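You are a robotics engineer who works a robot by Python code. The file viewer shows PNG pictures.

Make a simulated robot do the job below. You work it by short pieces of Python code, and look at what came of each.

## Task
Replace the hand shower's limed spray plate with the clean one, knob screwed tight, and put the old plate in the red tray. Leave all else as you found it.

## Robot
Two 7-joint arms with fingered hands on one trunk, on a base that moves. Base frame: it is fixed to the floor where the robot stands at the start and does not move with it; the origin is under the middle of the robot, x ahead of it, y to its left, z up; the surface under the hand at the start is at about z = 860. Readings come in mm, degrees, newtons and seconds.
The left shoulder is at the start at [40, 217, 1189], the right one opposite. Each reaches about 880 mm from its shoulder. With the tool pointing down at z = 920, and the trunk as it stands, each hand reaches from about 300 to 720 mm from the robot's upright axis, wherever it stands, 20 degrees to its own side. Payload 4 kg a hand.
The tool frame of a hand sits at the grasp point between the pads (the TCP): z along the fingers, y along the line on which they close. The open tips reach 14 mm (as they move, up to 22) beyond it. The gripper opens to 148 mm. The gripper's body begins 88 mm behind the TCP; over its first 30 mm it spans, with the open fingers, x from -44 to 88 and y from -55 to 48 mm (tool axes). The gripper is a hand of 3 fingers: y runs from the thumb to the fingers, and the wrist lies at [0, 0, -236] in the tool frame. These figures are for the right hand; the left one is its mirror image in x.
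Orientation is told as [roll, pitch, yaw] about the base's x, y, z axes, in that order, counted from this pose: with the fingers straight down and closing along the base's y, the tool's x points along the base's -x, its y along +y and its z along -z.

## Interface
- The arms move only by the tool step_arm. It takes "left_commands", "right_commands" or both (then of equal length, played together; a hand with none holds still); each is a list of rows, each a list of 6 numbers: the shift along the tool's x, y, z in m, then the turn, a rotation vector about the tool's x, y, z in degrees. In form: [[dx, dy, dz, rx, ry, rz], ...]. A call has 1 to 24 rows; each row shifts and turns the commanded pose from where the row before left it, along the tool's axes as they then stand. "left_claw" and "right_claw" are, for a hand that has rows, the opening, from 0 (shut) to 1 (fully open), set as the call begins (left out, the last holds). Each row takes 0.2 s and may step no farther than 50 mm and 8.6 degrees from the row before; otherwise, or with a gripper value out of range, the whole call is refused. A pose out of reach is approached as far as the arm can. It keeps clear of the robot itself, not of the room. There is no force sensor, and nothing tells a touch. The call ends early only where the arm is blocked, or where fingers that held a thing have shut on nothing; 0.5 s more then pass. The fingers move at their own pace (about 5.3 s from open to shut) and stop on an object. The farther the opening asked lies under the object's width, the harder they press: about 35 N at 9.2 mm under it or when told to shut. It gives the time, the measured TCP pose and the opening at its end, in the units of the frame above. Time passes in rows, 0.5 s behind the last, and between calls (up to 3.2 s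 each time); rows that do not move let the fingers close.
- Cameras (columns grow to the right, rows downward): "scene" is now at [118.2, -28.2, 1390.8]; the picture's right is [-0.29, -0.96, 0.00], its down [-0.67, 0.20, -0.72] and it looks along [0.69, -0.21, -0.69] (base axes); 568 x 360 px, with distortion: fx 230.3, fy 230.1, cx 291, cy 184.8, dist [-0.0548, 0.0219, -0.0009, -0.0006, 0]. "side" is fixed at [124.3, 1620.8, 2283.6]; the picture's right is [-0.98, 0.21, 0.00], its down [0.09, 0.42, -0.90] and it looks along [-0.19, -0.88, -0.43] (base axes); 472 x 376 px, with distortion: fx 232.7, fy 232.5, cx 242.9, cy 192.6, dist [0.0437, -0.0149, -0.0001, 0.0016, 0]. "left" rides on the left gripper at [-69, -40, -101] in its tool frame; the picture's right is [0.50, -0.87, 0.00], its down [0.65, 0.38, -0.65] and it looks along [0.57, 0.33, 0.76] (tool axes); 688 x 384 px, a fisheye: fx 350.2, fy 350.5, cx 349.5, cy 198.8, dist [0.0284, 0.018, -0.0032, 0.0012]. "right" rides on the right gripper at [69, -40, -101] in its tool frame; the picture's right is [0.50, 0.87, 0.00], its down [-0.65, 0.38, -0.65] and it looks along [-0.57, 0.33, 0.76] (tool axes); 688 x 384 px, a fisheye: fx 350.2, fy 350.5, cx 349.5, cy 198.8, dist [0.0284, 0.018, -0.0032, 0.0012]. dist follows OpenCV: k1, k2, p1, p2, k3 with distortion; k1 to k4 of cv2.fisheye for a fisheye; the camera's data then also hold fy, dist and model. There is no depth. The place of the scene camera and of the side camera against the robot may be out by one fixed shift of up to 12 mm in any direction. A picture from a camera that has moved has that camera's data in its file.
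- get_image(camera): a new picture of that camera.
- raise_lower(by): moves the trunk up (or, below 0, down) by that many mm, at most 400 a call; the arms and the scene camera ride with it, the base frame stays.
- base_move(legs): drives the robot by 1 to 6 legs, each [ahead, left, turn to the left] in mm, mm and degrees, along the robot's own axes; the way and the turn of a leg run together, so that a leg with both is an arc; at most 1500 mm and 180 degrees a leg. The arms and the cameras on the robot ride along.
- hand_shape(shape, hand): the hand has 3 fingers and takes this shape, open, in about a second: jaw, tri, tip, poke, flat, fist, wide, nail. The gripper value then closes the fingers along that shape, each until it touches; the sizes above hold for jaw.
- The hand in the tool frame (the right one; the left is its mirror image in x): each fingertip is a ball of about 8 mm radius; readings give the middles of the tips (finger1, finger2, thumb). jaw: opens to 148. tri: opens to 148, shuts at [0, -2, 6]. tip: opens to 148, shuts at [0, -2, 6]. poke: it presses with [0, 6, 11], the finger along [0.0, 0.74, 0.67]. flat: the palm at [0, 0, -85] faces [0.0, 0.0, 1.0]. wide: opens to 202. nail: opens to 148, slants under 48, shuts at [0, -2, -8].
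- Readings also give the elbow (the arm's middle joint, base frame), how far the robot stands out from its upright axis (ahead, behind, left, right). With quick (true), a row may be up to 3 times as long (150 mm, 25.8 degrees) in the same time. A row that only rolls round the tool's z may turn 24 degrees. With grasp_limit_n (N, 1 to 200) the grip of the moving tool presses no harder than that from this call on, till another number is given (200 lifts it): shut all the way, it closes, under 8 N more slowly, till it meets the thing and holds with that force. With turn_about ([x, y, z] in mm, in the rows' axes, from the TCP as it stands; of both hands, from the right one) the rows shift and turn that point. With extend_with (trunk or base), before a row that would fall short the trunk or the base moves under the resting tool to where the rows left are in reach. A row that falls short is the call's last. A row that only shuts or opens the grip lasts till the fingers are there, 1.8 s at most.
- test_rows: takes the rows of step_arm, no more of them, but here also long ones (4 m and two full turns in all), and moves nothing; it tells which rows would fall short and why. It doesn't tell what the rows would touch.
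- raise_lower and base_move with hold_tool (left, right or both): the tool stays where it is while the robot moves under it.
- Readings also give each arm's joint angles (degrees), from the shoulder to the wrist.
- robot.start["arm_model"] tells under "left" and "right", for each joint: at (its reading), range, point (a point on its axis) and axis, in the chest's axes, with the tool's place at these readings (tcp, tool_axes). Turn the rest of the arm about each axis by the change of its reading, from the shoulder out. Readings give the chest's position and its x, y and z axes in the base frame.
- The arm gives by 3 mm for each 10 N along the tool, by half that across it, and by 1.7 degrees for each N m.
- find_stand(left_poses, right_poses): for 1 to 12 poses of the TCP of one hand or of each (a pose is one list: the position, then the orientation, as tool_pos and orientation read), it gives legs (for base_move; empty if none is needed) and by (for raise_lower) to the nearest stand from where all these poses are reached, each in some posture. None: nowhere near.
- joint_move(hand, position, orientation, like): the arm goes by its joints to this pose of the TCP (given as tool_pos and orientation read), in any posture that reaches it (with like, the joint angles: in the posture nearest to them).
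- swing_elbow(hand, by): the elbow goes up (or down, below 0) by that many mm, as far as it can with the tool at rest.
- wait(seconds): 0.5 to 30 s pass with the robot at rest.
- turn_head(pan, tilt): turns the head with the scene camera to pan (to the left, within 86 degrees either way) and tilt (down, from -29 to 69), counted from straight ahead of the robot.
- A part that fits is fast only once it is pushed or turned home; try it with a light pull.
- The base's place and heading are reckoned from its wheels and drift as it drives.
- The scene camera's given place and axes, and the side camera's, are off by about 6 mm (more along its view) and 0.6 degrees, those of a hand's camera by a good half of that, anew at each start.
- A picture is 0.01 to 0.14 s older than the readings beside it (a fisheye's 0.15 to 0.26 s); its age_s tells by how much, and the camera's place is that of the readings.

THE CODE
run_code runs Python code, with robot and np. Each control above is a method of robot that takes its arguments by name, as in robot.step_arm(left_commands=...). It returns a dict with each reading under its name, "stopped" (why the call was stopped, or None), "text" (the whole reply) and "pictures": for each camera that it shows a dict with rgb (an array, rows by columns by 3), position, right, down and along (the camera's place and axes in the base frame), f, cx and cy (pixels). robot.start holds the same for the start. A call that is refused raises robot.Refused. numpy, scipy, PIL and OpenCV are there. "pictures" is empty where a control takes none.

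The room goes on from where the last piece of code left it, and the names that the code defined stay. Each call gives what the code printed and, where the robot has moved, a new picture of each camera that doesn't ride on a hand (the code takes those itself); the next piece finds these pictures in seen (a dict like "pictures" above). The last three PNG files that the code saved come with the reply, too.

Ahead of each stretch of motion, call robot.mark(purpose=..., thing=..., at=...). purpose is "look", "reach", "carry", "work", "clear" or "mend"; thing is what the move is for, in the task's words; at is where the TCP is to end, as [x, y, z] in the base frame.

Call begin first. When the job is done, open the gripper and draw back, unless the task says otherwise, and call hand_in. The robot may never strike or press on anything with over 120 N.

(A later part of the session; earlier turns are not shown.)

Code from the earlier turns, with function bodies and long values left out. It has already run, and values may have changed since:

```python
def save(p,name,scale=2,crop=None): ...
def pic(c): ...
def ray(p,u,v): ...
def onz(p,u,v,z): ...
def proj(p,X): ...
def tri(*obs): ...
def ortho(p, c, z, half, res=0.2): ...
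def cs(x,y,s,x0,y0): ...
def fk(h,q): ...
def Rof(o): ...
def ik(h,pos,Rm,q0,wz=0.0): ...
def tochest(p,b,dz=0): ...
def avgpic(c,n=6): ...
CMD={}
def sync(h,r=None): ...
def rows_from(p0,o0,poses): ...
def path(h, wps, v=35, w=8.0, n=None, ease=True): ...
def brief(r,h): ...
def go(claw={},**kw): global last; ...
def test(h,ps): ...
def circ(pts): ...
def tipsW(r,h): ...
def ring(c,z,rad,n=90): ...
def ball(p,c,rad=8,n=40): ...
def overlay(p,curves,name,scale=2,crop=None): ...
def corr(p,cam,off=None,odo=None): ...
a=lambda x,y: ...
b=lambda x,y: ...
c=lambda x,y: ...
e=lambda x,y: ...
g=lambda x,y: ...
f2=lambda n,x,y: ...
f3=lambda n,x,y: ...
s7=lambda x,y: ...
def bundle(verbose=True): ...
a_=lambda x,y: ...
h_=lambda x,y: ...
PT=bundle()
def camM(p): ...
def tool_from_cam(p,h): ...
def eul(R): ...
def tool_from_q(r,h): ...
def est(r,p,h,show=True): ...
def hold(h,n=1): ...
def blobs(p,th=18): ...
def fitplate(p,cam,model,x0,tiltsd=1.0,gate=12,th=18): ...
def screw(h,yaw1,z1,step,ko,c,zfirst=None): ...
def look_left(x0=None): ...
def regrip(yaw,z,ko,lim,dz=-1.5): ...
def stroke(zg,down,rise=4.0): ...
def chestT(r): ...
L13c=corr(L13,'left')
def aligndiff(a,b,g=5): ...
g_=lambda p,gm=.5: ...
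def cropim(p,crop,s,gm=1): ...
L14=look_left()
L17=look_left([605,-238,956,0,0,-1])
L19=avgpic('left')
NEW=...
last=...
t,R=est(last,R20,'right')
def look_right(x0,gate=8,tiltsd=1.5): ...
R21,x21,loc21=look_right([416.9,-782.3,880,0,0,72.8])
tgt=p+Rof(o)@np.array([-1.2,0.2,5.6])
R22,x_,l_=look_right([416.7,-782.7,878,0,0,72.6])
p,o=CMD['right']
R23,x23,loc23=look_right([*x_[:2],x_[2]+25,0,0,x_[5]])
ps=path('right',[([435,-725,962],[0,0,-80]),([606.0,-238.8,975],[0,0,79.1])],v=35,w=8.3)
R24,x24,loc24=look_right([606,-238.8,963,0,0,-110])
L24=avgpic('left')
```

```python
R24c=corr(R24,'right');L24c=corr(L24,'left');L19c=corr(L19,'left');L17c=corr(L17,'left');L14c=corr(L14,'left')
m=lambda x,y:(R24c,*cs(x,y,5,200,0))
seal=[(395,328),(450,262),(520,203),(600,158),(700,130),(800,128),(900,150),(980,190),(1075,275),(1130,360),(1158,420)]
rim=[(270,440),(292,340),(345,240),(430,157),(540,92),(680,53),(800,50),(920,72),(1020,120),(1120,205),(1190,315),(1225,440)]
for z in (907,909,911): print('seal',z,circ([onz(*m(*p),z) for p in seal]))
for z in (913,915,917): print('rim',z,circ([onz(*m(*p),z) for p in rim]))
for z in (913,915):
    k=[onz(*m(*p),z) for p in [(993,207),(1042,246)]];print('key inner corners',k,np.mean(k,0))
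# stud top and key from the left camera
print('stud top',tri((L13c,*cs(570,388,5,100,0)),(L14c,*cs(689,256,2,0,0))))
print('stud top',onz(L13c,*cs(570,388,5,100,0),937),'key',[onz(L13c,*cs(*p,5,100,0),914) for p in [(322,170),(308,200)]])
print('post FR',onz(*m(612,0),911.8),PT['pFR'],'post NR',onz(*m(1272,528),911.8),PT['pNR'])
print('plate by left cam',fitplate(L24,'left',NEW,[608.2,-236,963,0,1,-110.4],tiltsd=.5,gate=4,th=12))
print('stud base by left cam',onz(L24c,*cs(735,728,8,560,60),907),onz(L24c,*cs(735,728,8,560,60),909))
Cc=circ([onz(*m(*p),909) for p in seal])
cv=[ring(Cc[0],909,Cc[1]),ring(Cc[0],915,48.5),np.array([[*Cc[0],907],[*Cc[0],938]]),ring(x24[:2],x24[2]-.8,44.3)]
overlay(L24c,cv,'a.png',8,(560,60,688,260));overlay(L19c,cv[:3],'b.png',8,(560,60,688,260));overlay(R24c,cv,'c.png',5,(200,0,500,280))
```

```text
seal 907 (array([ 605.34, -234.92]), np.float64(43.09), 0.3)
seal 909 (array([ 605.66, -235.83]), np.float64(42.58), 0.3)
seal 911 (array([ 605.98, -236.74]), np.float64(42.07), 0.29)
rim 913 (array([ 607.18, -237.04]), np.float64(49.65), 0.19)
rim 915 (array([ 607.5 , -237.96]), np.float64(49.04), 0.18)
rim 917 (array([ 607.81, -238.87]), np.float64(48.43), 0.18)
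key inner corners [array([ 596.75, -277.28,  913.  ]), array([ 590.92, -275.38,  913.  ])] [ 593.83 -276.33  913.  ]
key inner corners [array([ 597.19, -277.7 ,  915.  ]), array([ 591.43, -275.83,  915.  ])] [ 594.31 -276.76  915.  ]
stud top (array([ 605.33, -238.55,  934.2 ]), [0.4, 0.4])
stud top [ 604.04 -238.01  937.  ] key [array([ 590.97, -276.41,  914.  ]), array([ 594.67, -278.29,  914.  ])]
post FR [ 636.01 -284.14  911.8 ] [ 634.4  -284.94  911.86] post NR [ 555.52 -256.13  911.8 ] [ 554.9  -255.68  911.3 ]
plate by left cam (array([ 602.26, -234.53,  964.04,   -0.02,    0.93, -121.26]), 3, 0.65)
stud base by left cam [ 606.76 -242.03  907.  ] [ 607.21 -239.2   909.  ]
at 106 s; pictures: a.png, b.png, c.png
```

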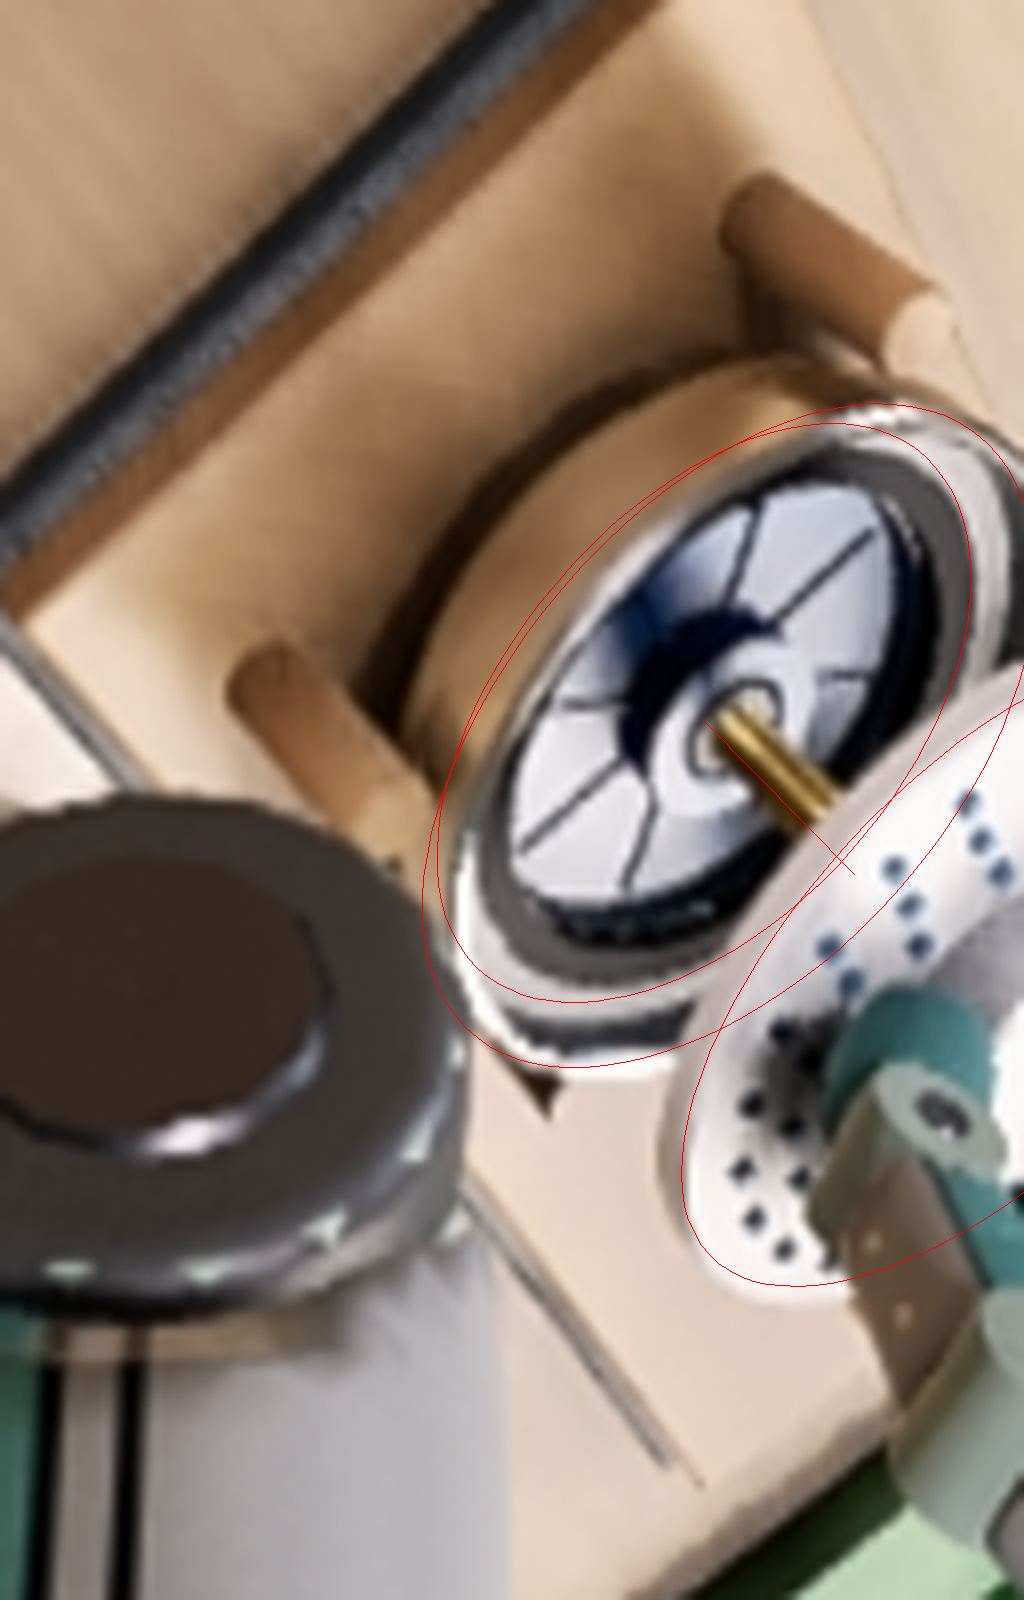

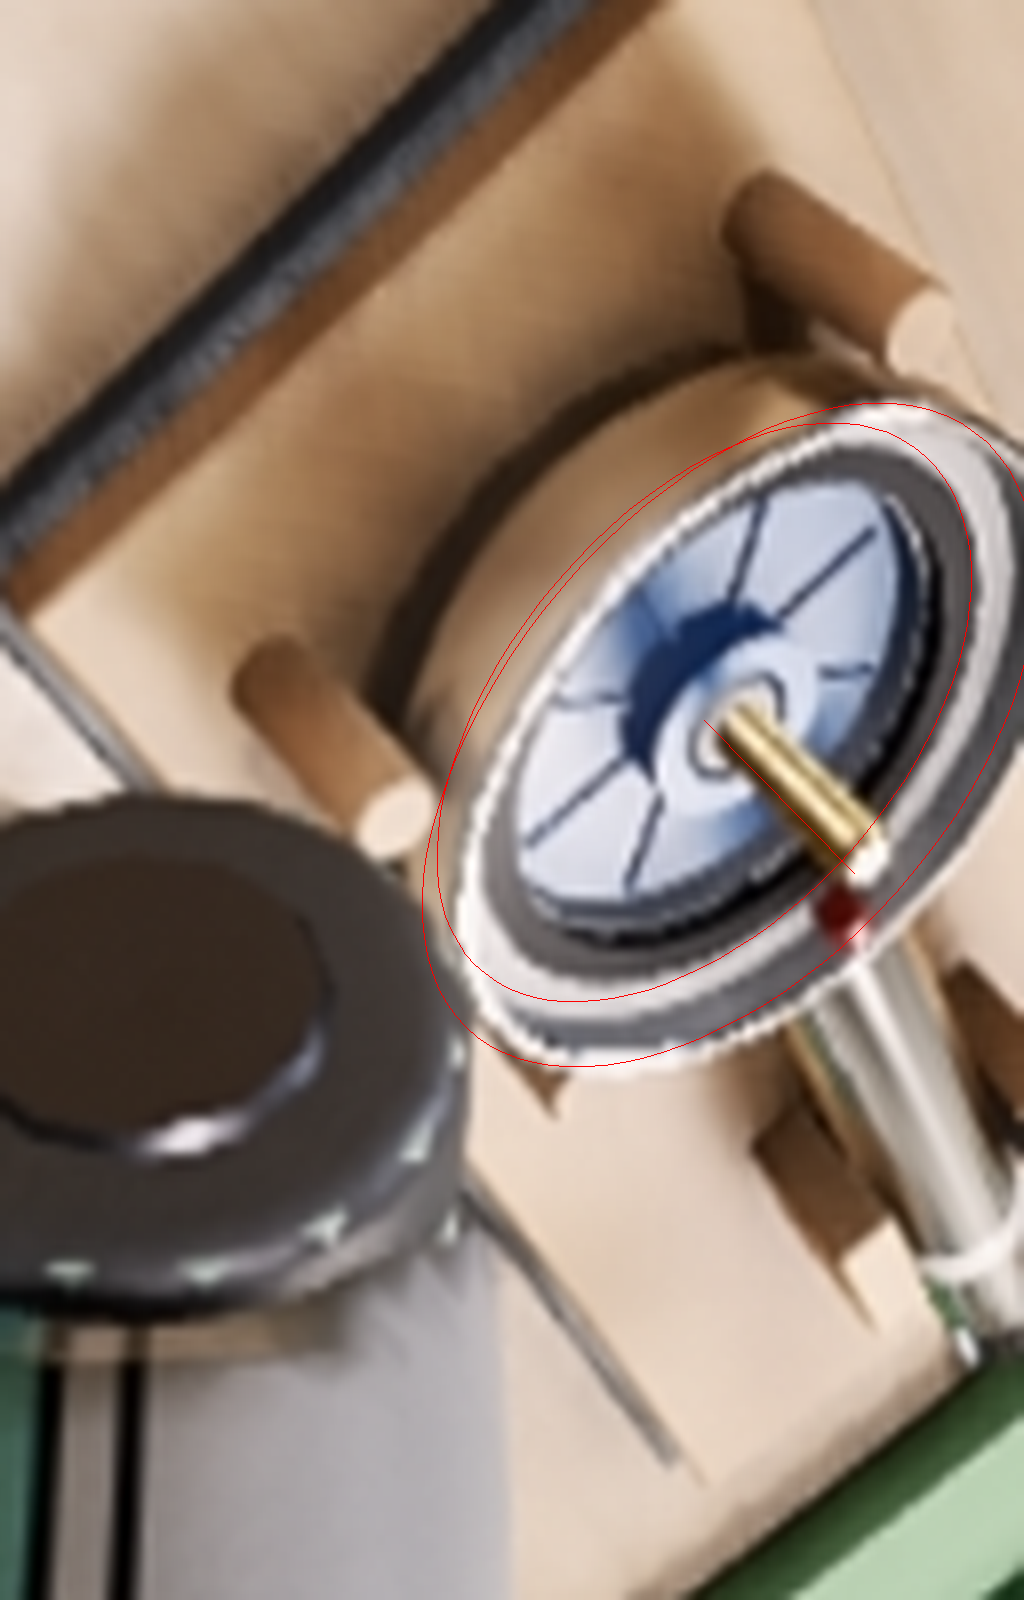

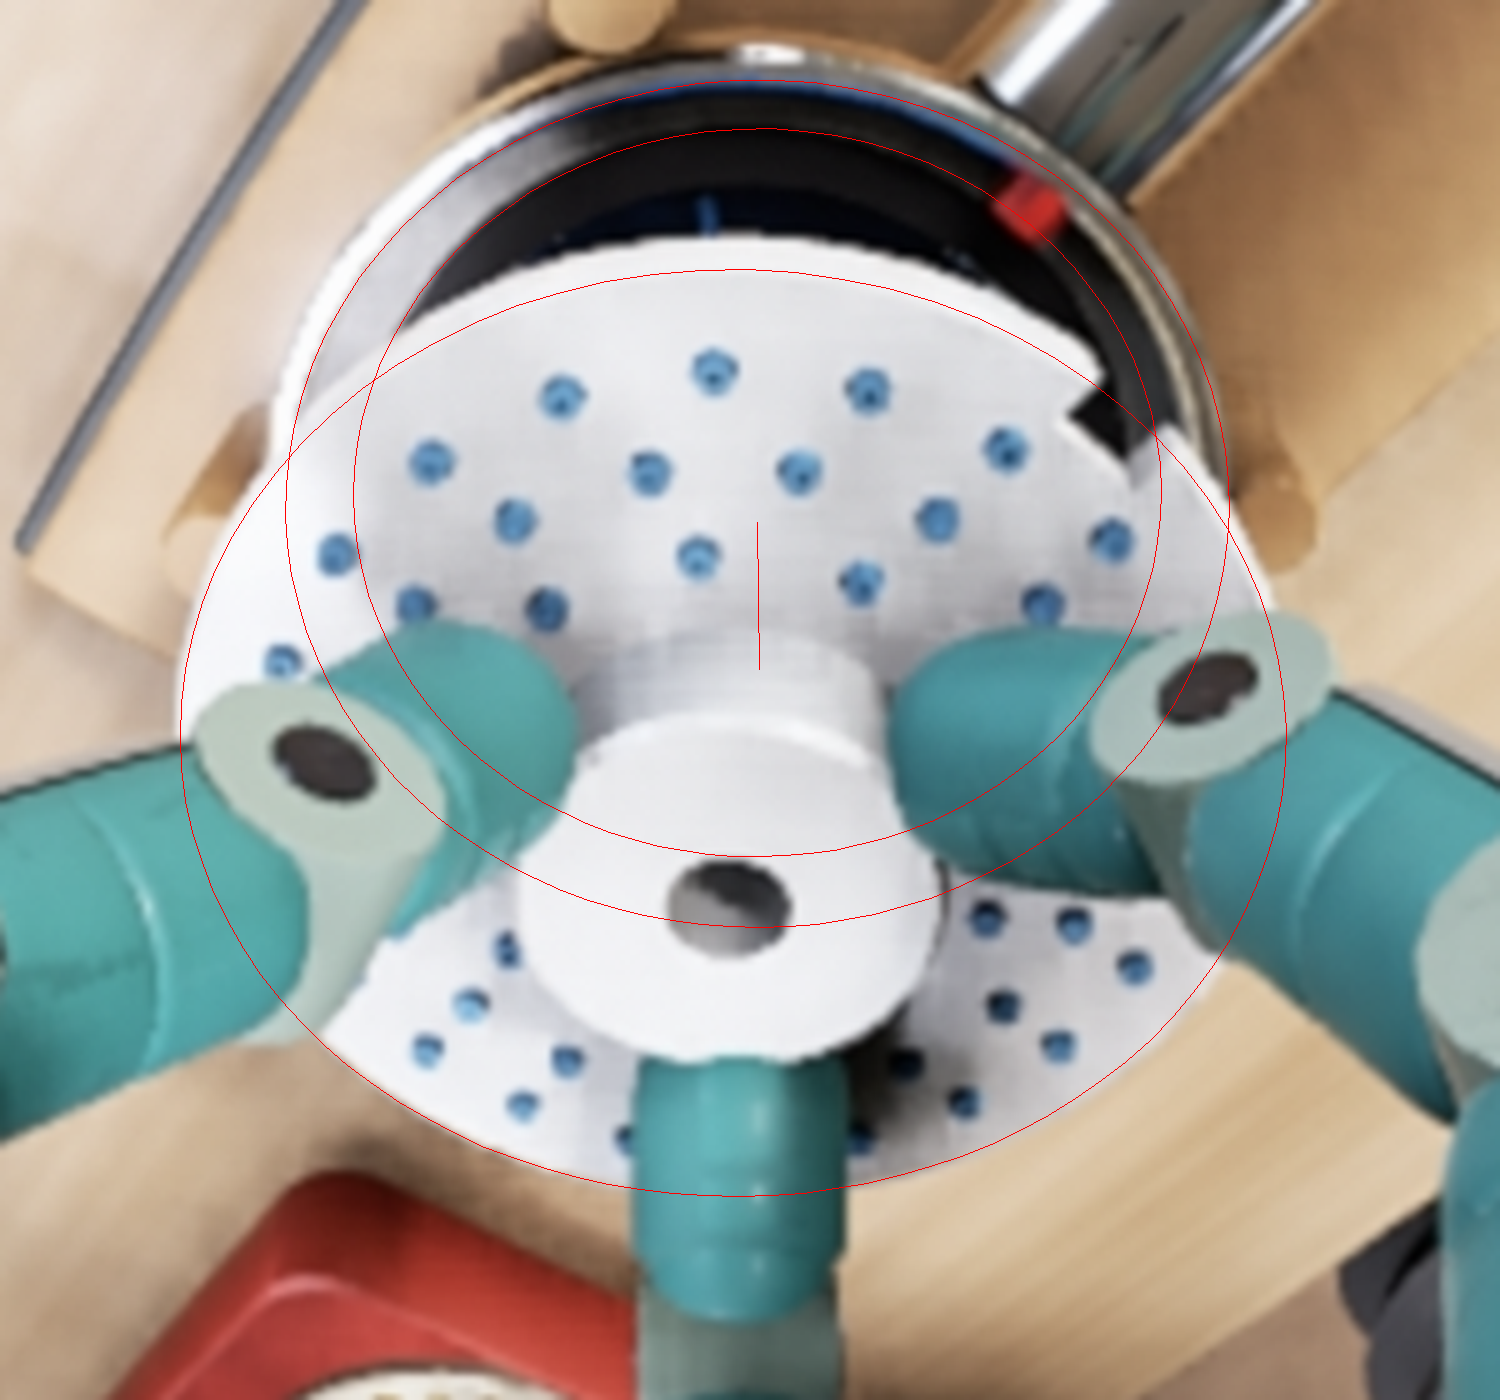

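```python
p,o=CMD['right']
ps=path('right',[(p+[-1.2,-1.7,-20],o+[0,-0.9,1.5])],v=7)
go(right=ps);rd25=last
R25,x25,loc25=look_right([607,-237.6,943,0,0,-109]);L25=avgpic('left')
R25c=corr(R25,'right')
def keybox(c,ang,z):
    a_=np.radians(ang);e1=np.array([np.cos(a_),np.sin(a_)]);e2=np.array([-e1[1],e1[0]])
    return np.array([[*(c[:2]+e1*r_+e2*s_),z] for r_,s_ in[(46,-3),(41.1,-3),(41.1,3),(46,3)]])
overlay(R25c,[ring(x25[:2],914,49.3),keybox(x25,x25[5],914)],'a.png',6,(220,0,480,180));save(L25,'b.png',8,(560,60,688,260))
```

```text
right t 107.7 pos [607.6, -242.2, 955.5] ori [0.2, -0.5, 80.3] open 27.6 | cmd [ 604.8 -240.5  955. ] [ 0.  -0.9 80.6] | stopped None
   tips [[17.9, 9.9, 7.0], [-19.3, 10.4, 5.6], [0.1, -22.6, 5.9]] q [99.8, 20.4, -105.2, 84.4, -107.7, 94.2, 30.9] chest [92.7, -42.6, 1187.5]
   est [ 606.7  -241.32  954.76] [ 0.06 -0.51 80.38] | all [ 605.19 -241.24  953.55  607.6  -242.2   955.5   607.32 -240.53  955.23]
   plate [ 608.58 -237.29  945.94   -4.38   -0.8  -107.19] 9 0.9 in tool [-4.39 -2.71  7.64] world [ 610.11 -237.38  947.15]
at 108 s; pictures: scene, side, a.png, b.png
```

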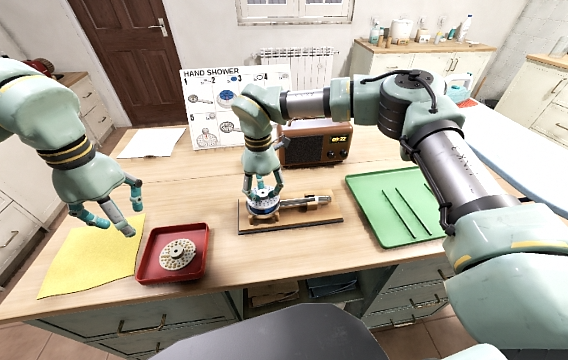

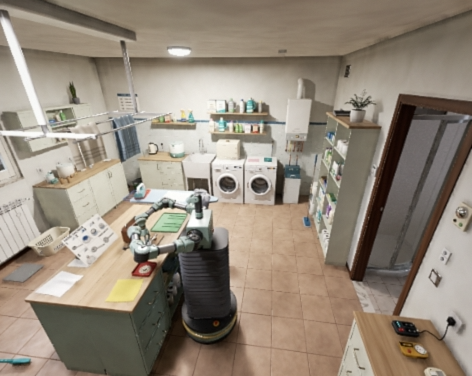

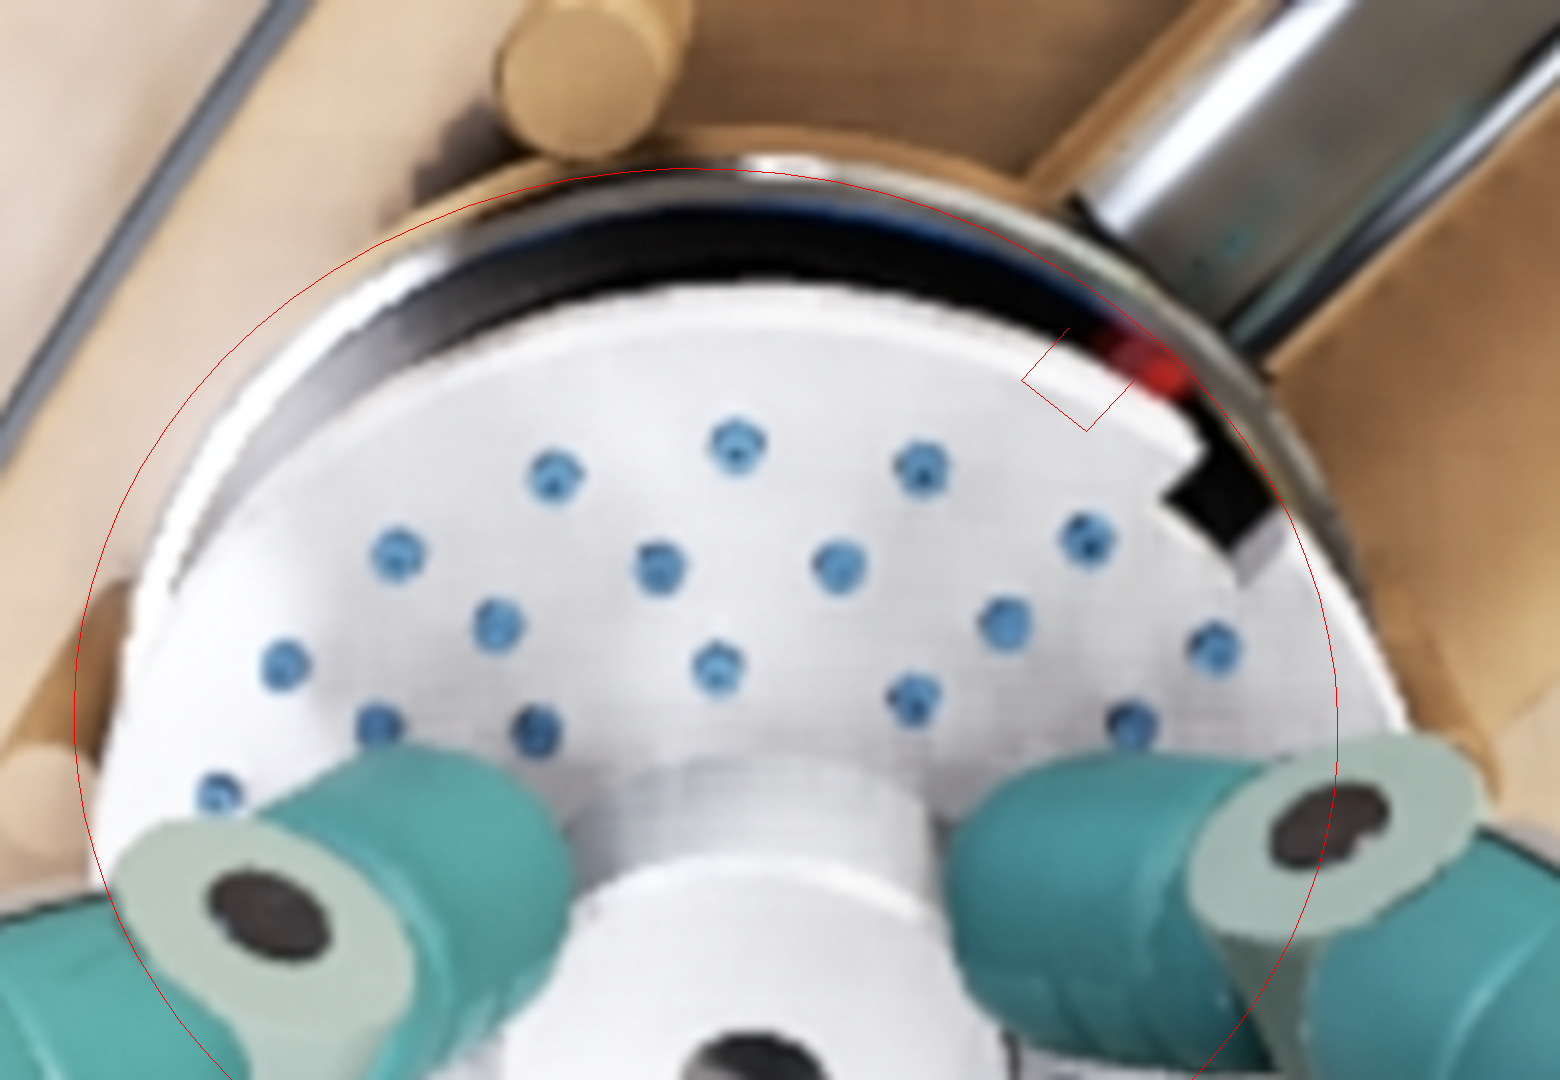

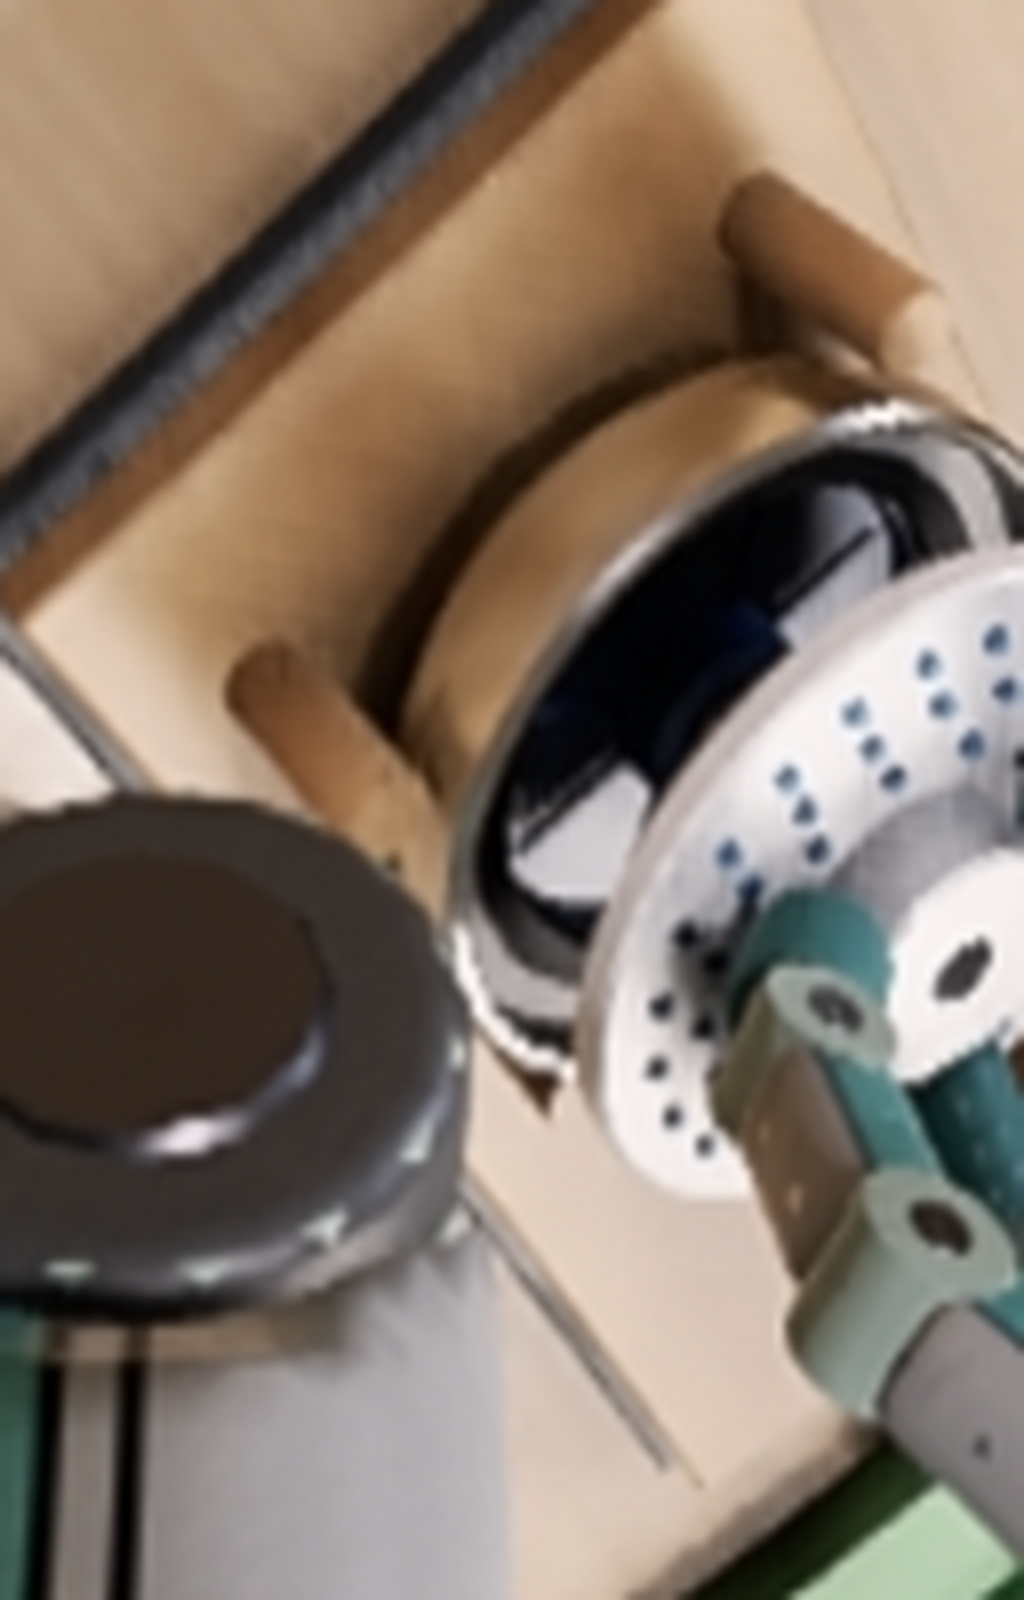

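```python
def held_plate(p):
    tc,Rc=tool_from_cam(p,'right');e=eul(Rc)
    x,n,e_=fitplate(p,'right',NEW,[*(tc+Rc@[0.2,0,12]),e[0],e[1]+1.3,e[2]+170.7-360],tiltsd=1.5,gate=8,th=12)
    print('   held',x,n,e_,'in tool',Rc.T@(x[:3]-tc));return x
x25=held_plate(R25)
m=lambda x,y:(R25c,*cs(x,y,6,220,0))
rim=[(128,630),(160,505),(228,390),(320,300),(420,245),(560,188),(700,158),(800,153),(950,180),(1080,238),(1200,330),(1290,440),(1350,560)]
for z in (912,914,916): print('rim',z,circ([onz(*m(*p),z) for p in rim]))
print('post FR',onz(*m(580,80),911.8),'key',onz(*m(1148,360),914))
overlay(R25c,[ring(x25[:2],914,49.3),keybox(x25,x25[5],914)],'a.png',6,(220,0,480,180))
# left camera: hub hole against the stud's axis
L25c=corr(L25,'left')
print('hole',onz(L25c,*cs(963,968,8,560,60),x25[2]+12+1.2),'stud top (L19)',onz(L19c,*cs(866,860,8,560,60),935),'base',onz(L19c,*cs(738,722,8,560,60),909))
```

```text
held [ 605.13 -241.37  941.69    0.3     1.67 -109.03] 29 0.29 in tool [ 0.24  0.   11.86]
rim 912 (array([ 605.59, -238.89]), np.float64(49.23), 0.31)
rim 914 (array([ 605.95, -240.  ]), np.float64(48.54), 0.3)
rim 916 (array([ 606.32, -241.1 ]), np.float64(47.84), 0.3)
post FR [ 634.29 -286.46  911.8 ] key [ 591.83 -282.15  914.  ]
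hole [ 606.83 -239.93  954.89] stud top (L19) [ 606.98 -240.77  935.  ] base [ 608.   -238.99  909.  ]
at 108 s; pictures: a.png
```

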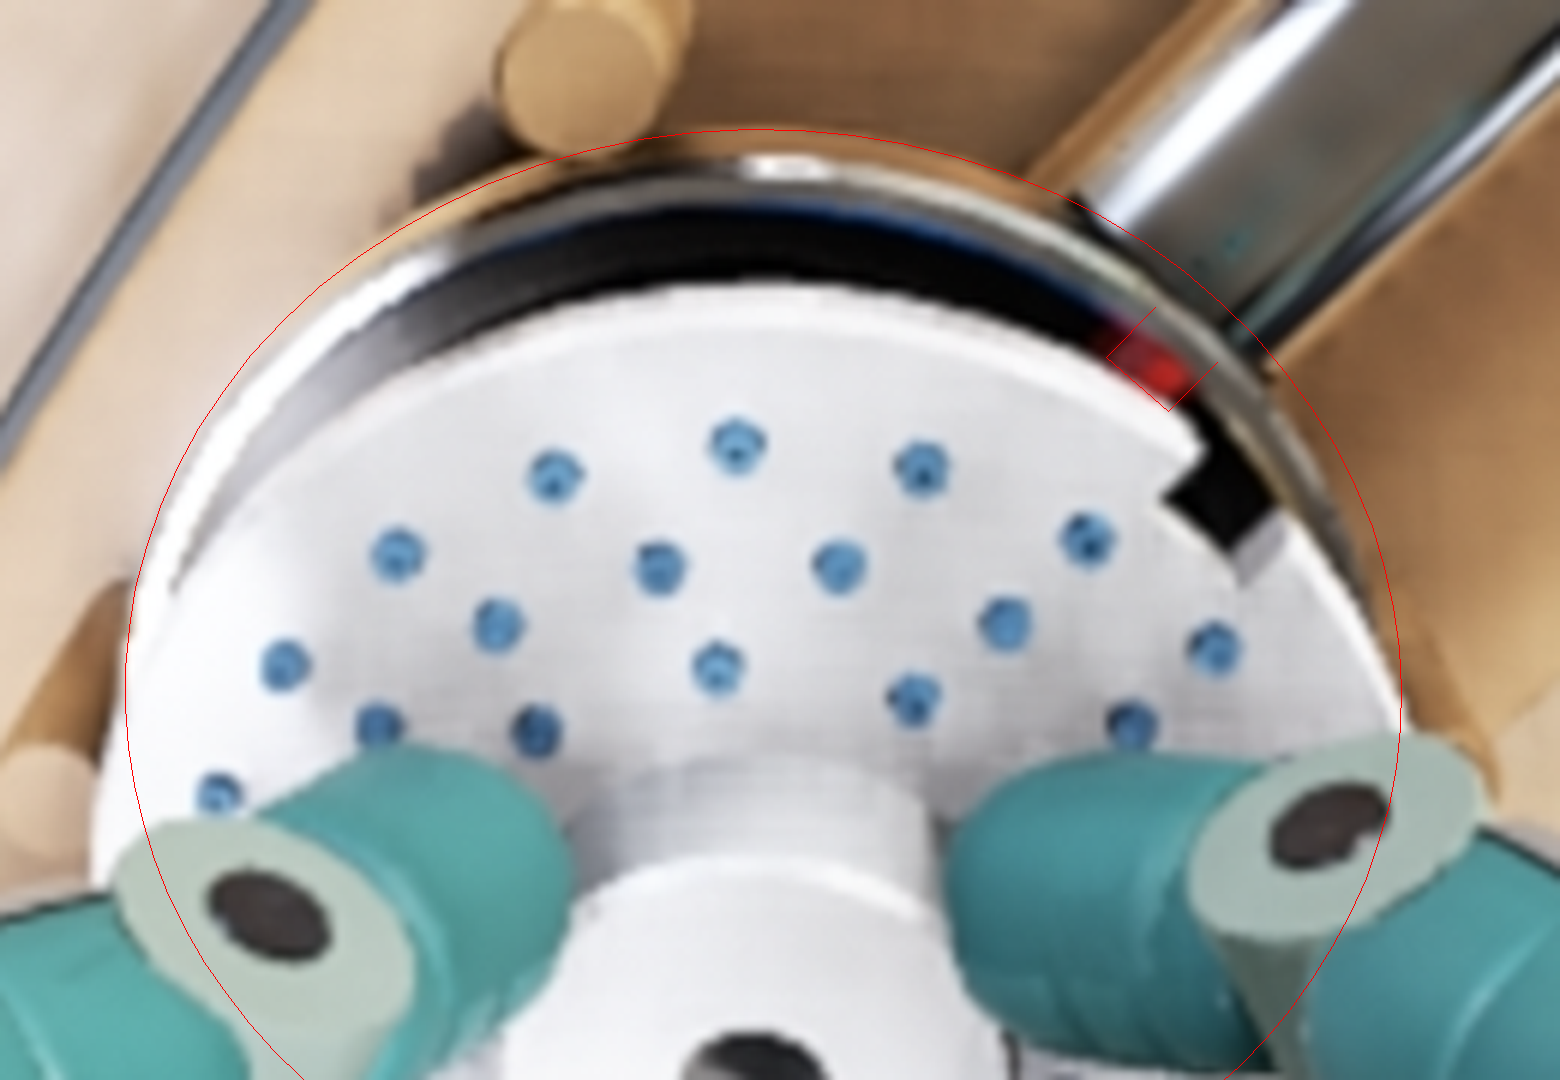

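```python
p,o=CMD['right'];o2=o+[0,-0.3,0.3]
go(right=[(p+[0.2,1.2,-0.5],o2),(p+[0.3,1.8,-1.5],o2),(p+[0.3,1.8,-3],o2),(p+[0.3,1.8,-5],o2),(p+[0.3,1.8,-7],o2)]);rd26=last
R26=avgpic('right',4);est(last,R26,'right');x26=held_plate(R26);L26=avgpic('left');R26c=corr(R26,'right')
overlay(R26c,[ring(x26[:2],914,49.0),keybox(x26,x26[5],914)],'a.png',5,(200,0,500,280));save(L26,'b.png',8,(560,60,688,260))
```

```text
right t 109.1 pos [605.6, -239.1, 947.7] ori [0.5, -1.1, 80.9] open 27.2 | cmd [ 605.1 -238.7  948. ] [ 0.  -1.2 80.9] | stopped None
   tips [[17.9, 9.9, 7.0], [-19.0, 11.8, 5.9], [0.1, -22.6, 5.9]] q [98.9, 20.2, -105.1, 83.7, -107.5, 93.6, 30.3] chest [92.7, -42.6, 1187.5]
   est [ 606.96 -238.43  947.7 ] [ 0.41 -1.09 80.88] | all [ 606.91 -237.53  947.05  605.6  -239.1   947.7   608.36 -238.65  948.36]
   held [ 606.79 -237.78  935.08    1.24    1.65 -107.58] 30 0.3 in tool [ 0.5  -0.03 11.97]
at 109 s; pictures: scene, side, a.png, b.png
```

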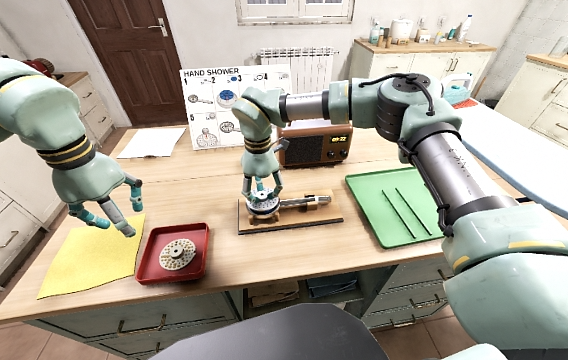

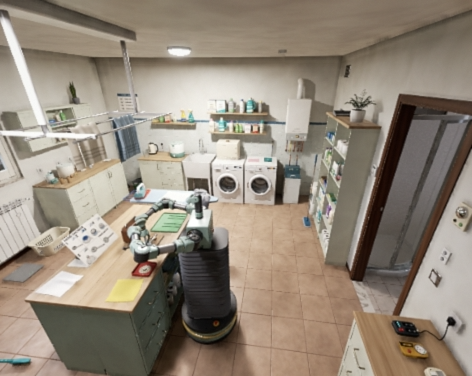

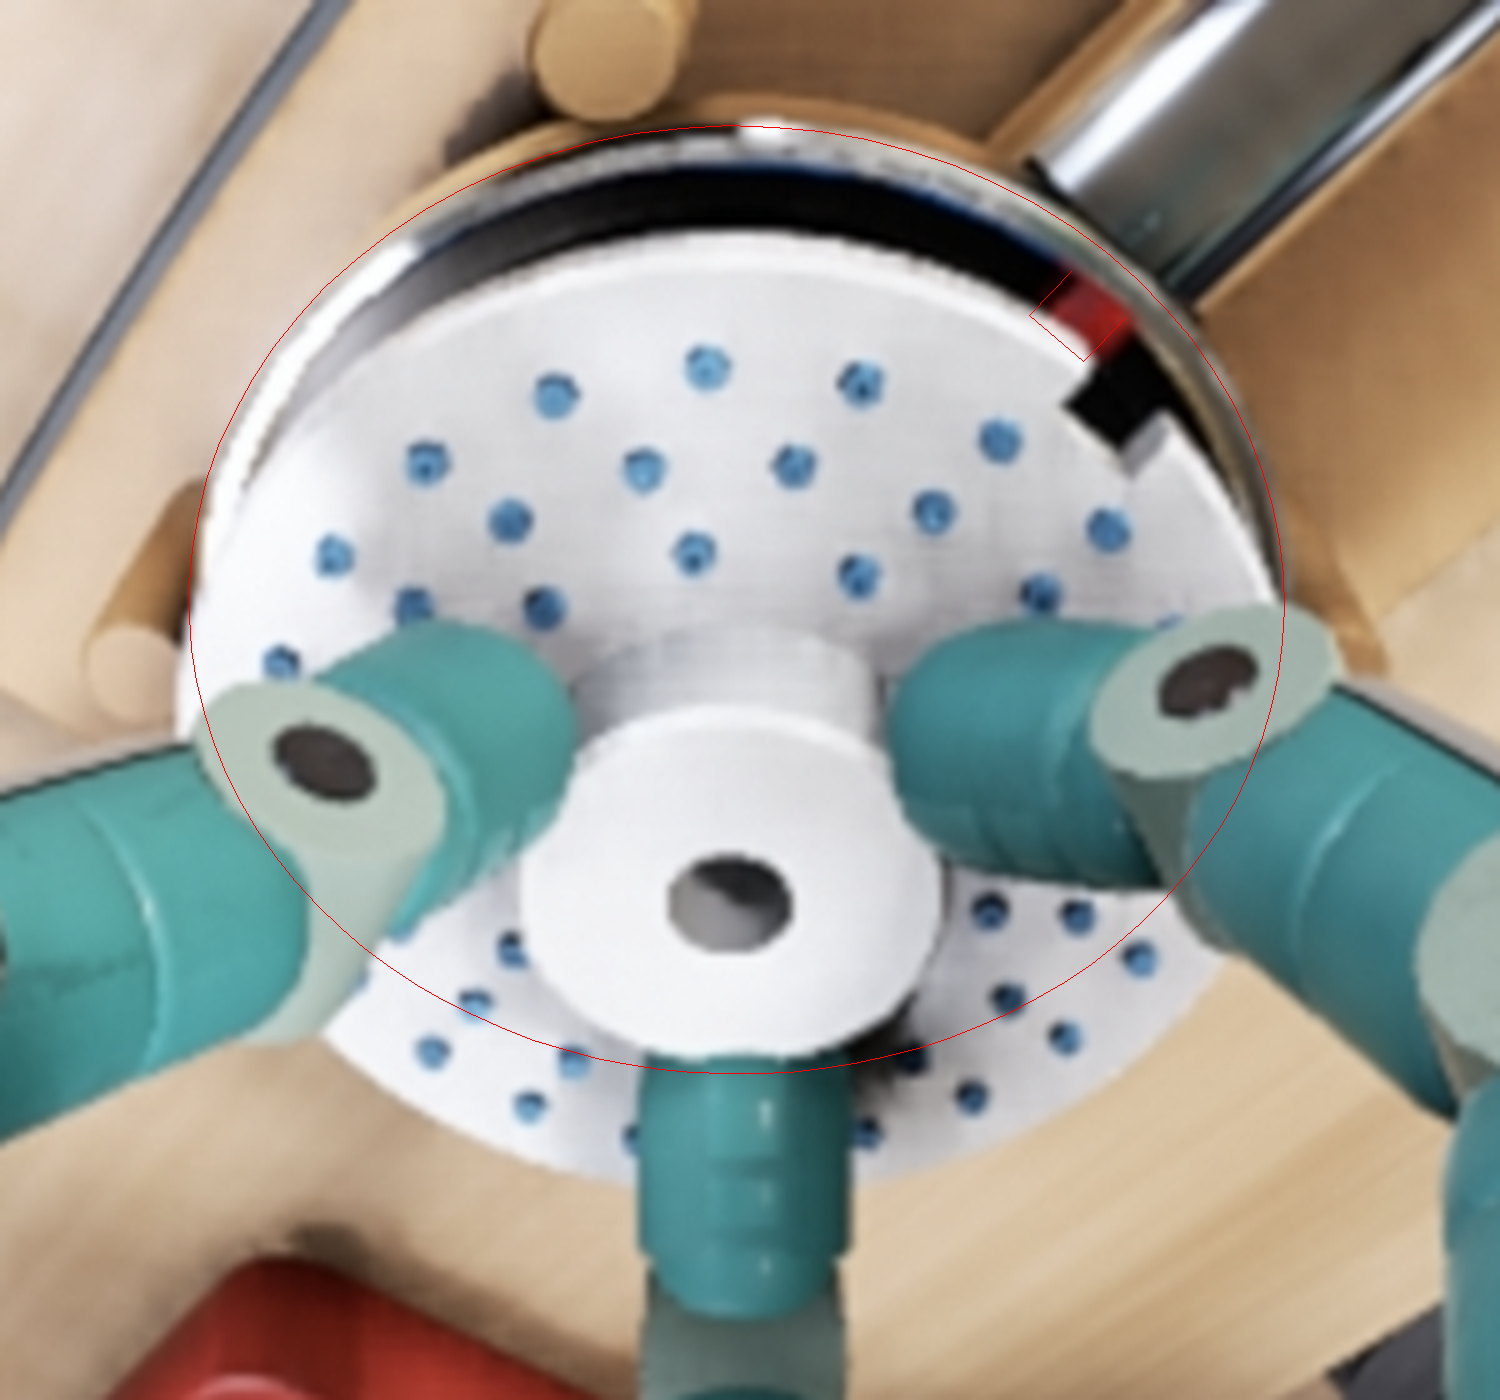

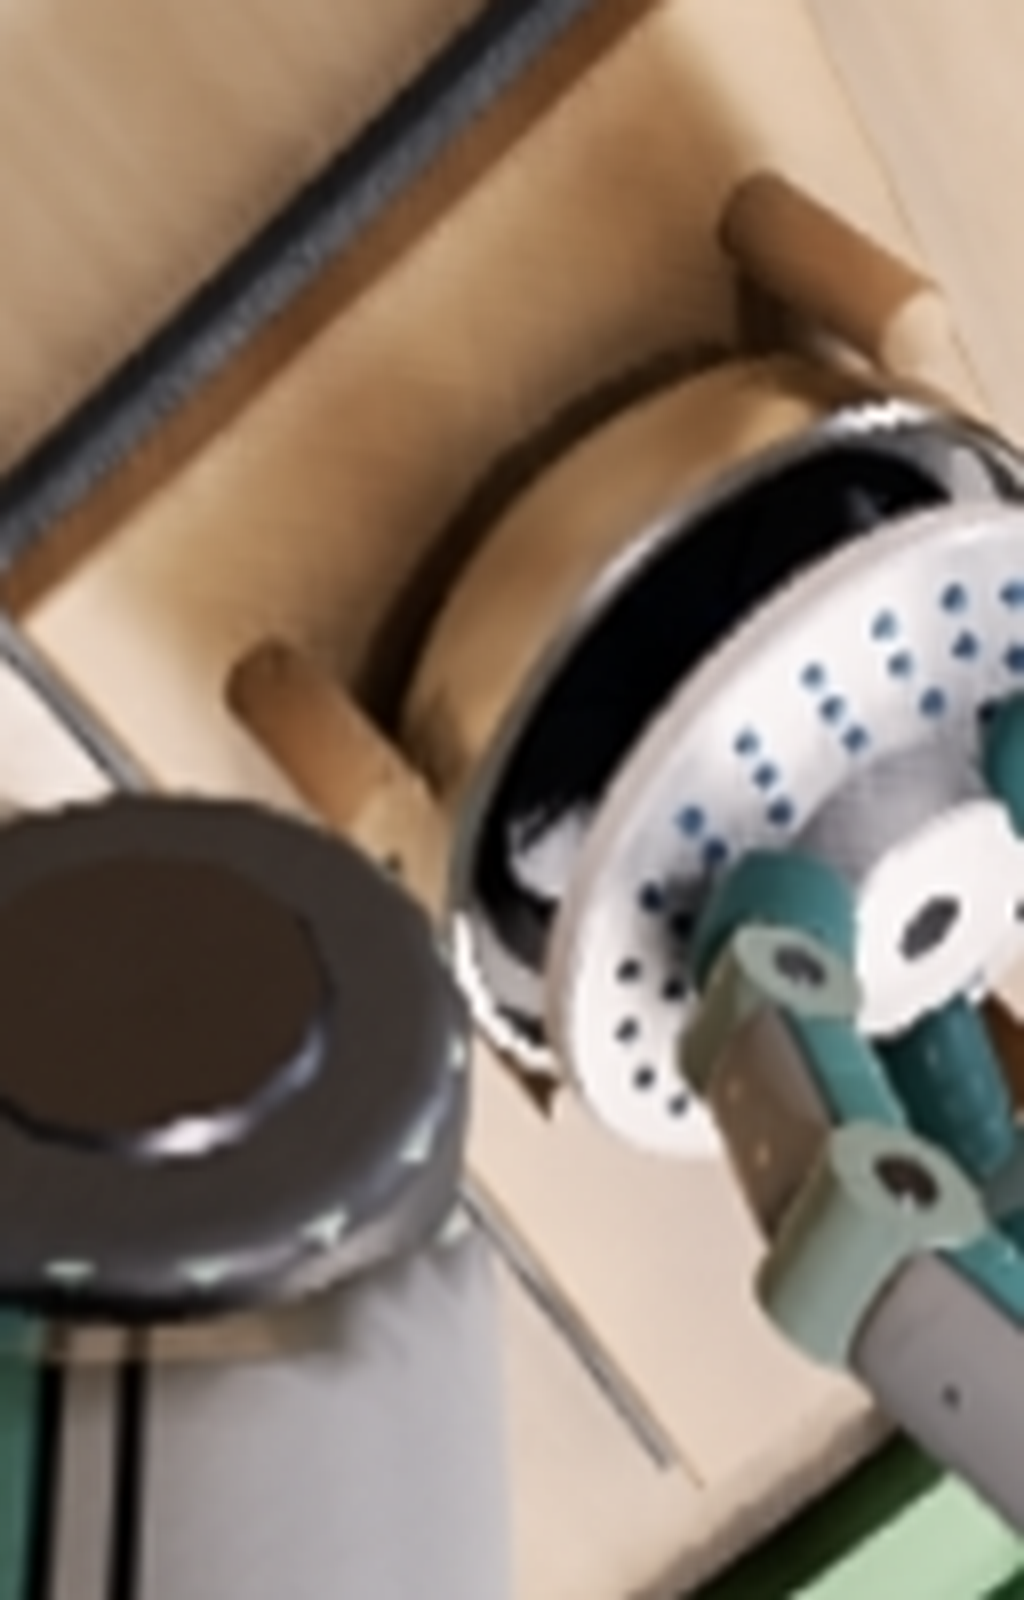

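```python
p,o=CMD['right']
go(right=path('right',[(p+[0,0,-15],o+[-0.5,0.3,-0.9])],v=3));rd27=last
R27=avgpic('right',4);est(last,R27,'right');x27=held_plate(R27);L27=avgpic('left');R27c=corr(R27,'right')
overlay(R27c,[keybox(x27,x27[5],914)],'a.png',5,(200,0,500,280));save(L27,'b.png',8,(560,60,688,260))
```

```text
right t 111.0 pos [606.7, -238.5, 933.2] ori [-0.2, -0.7, 80.0] open 27.2 | cmd [ 605.1 -238.7  933. ] [-0.5 -0.9 80. ] | stopped None
   tips [[17.9, 9.9, 7.0], [-19.0, 11.8, 5.9], [0.1, -22.6, 5.9]] q [97.5, 20.1, -105.4, 84.5, -109.1, 92.0, 33.1] chest [92.7, -42.5, 1187.5]
   est [ 607.26 -238.08  933.15] [-0.31 -0.73 79.94] | all [ 606.66 -238.54  932.43  606.7  -238.5   933.2   608.42 -237.21  933.81]
   held [ 606.64 -238.96  920.58    0.75    0.89 -108.62] 30 0.39 in tool [ 0.57 -0.03 11.85]
at 111 s; pictures: scene, side, a.png, b.png
```

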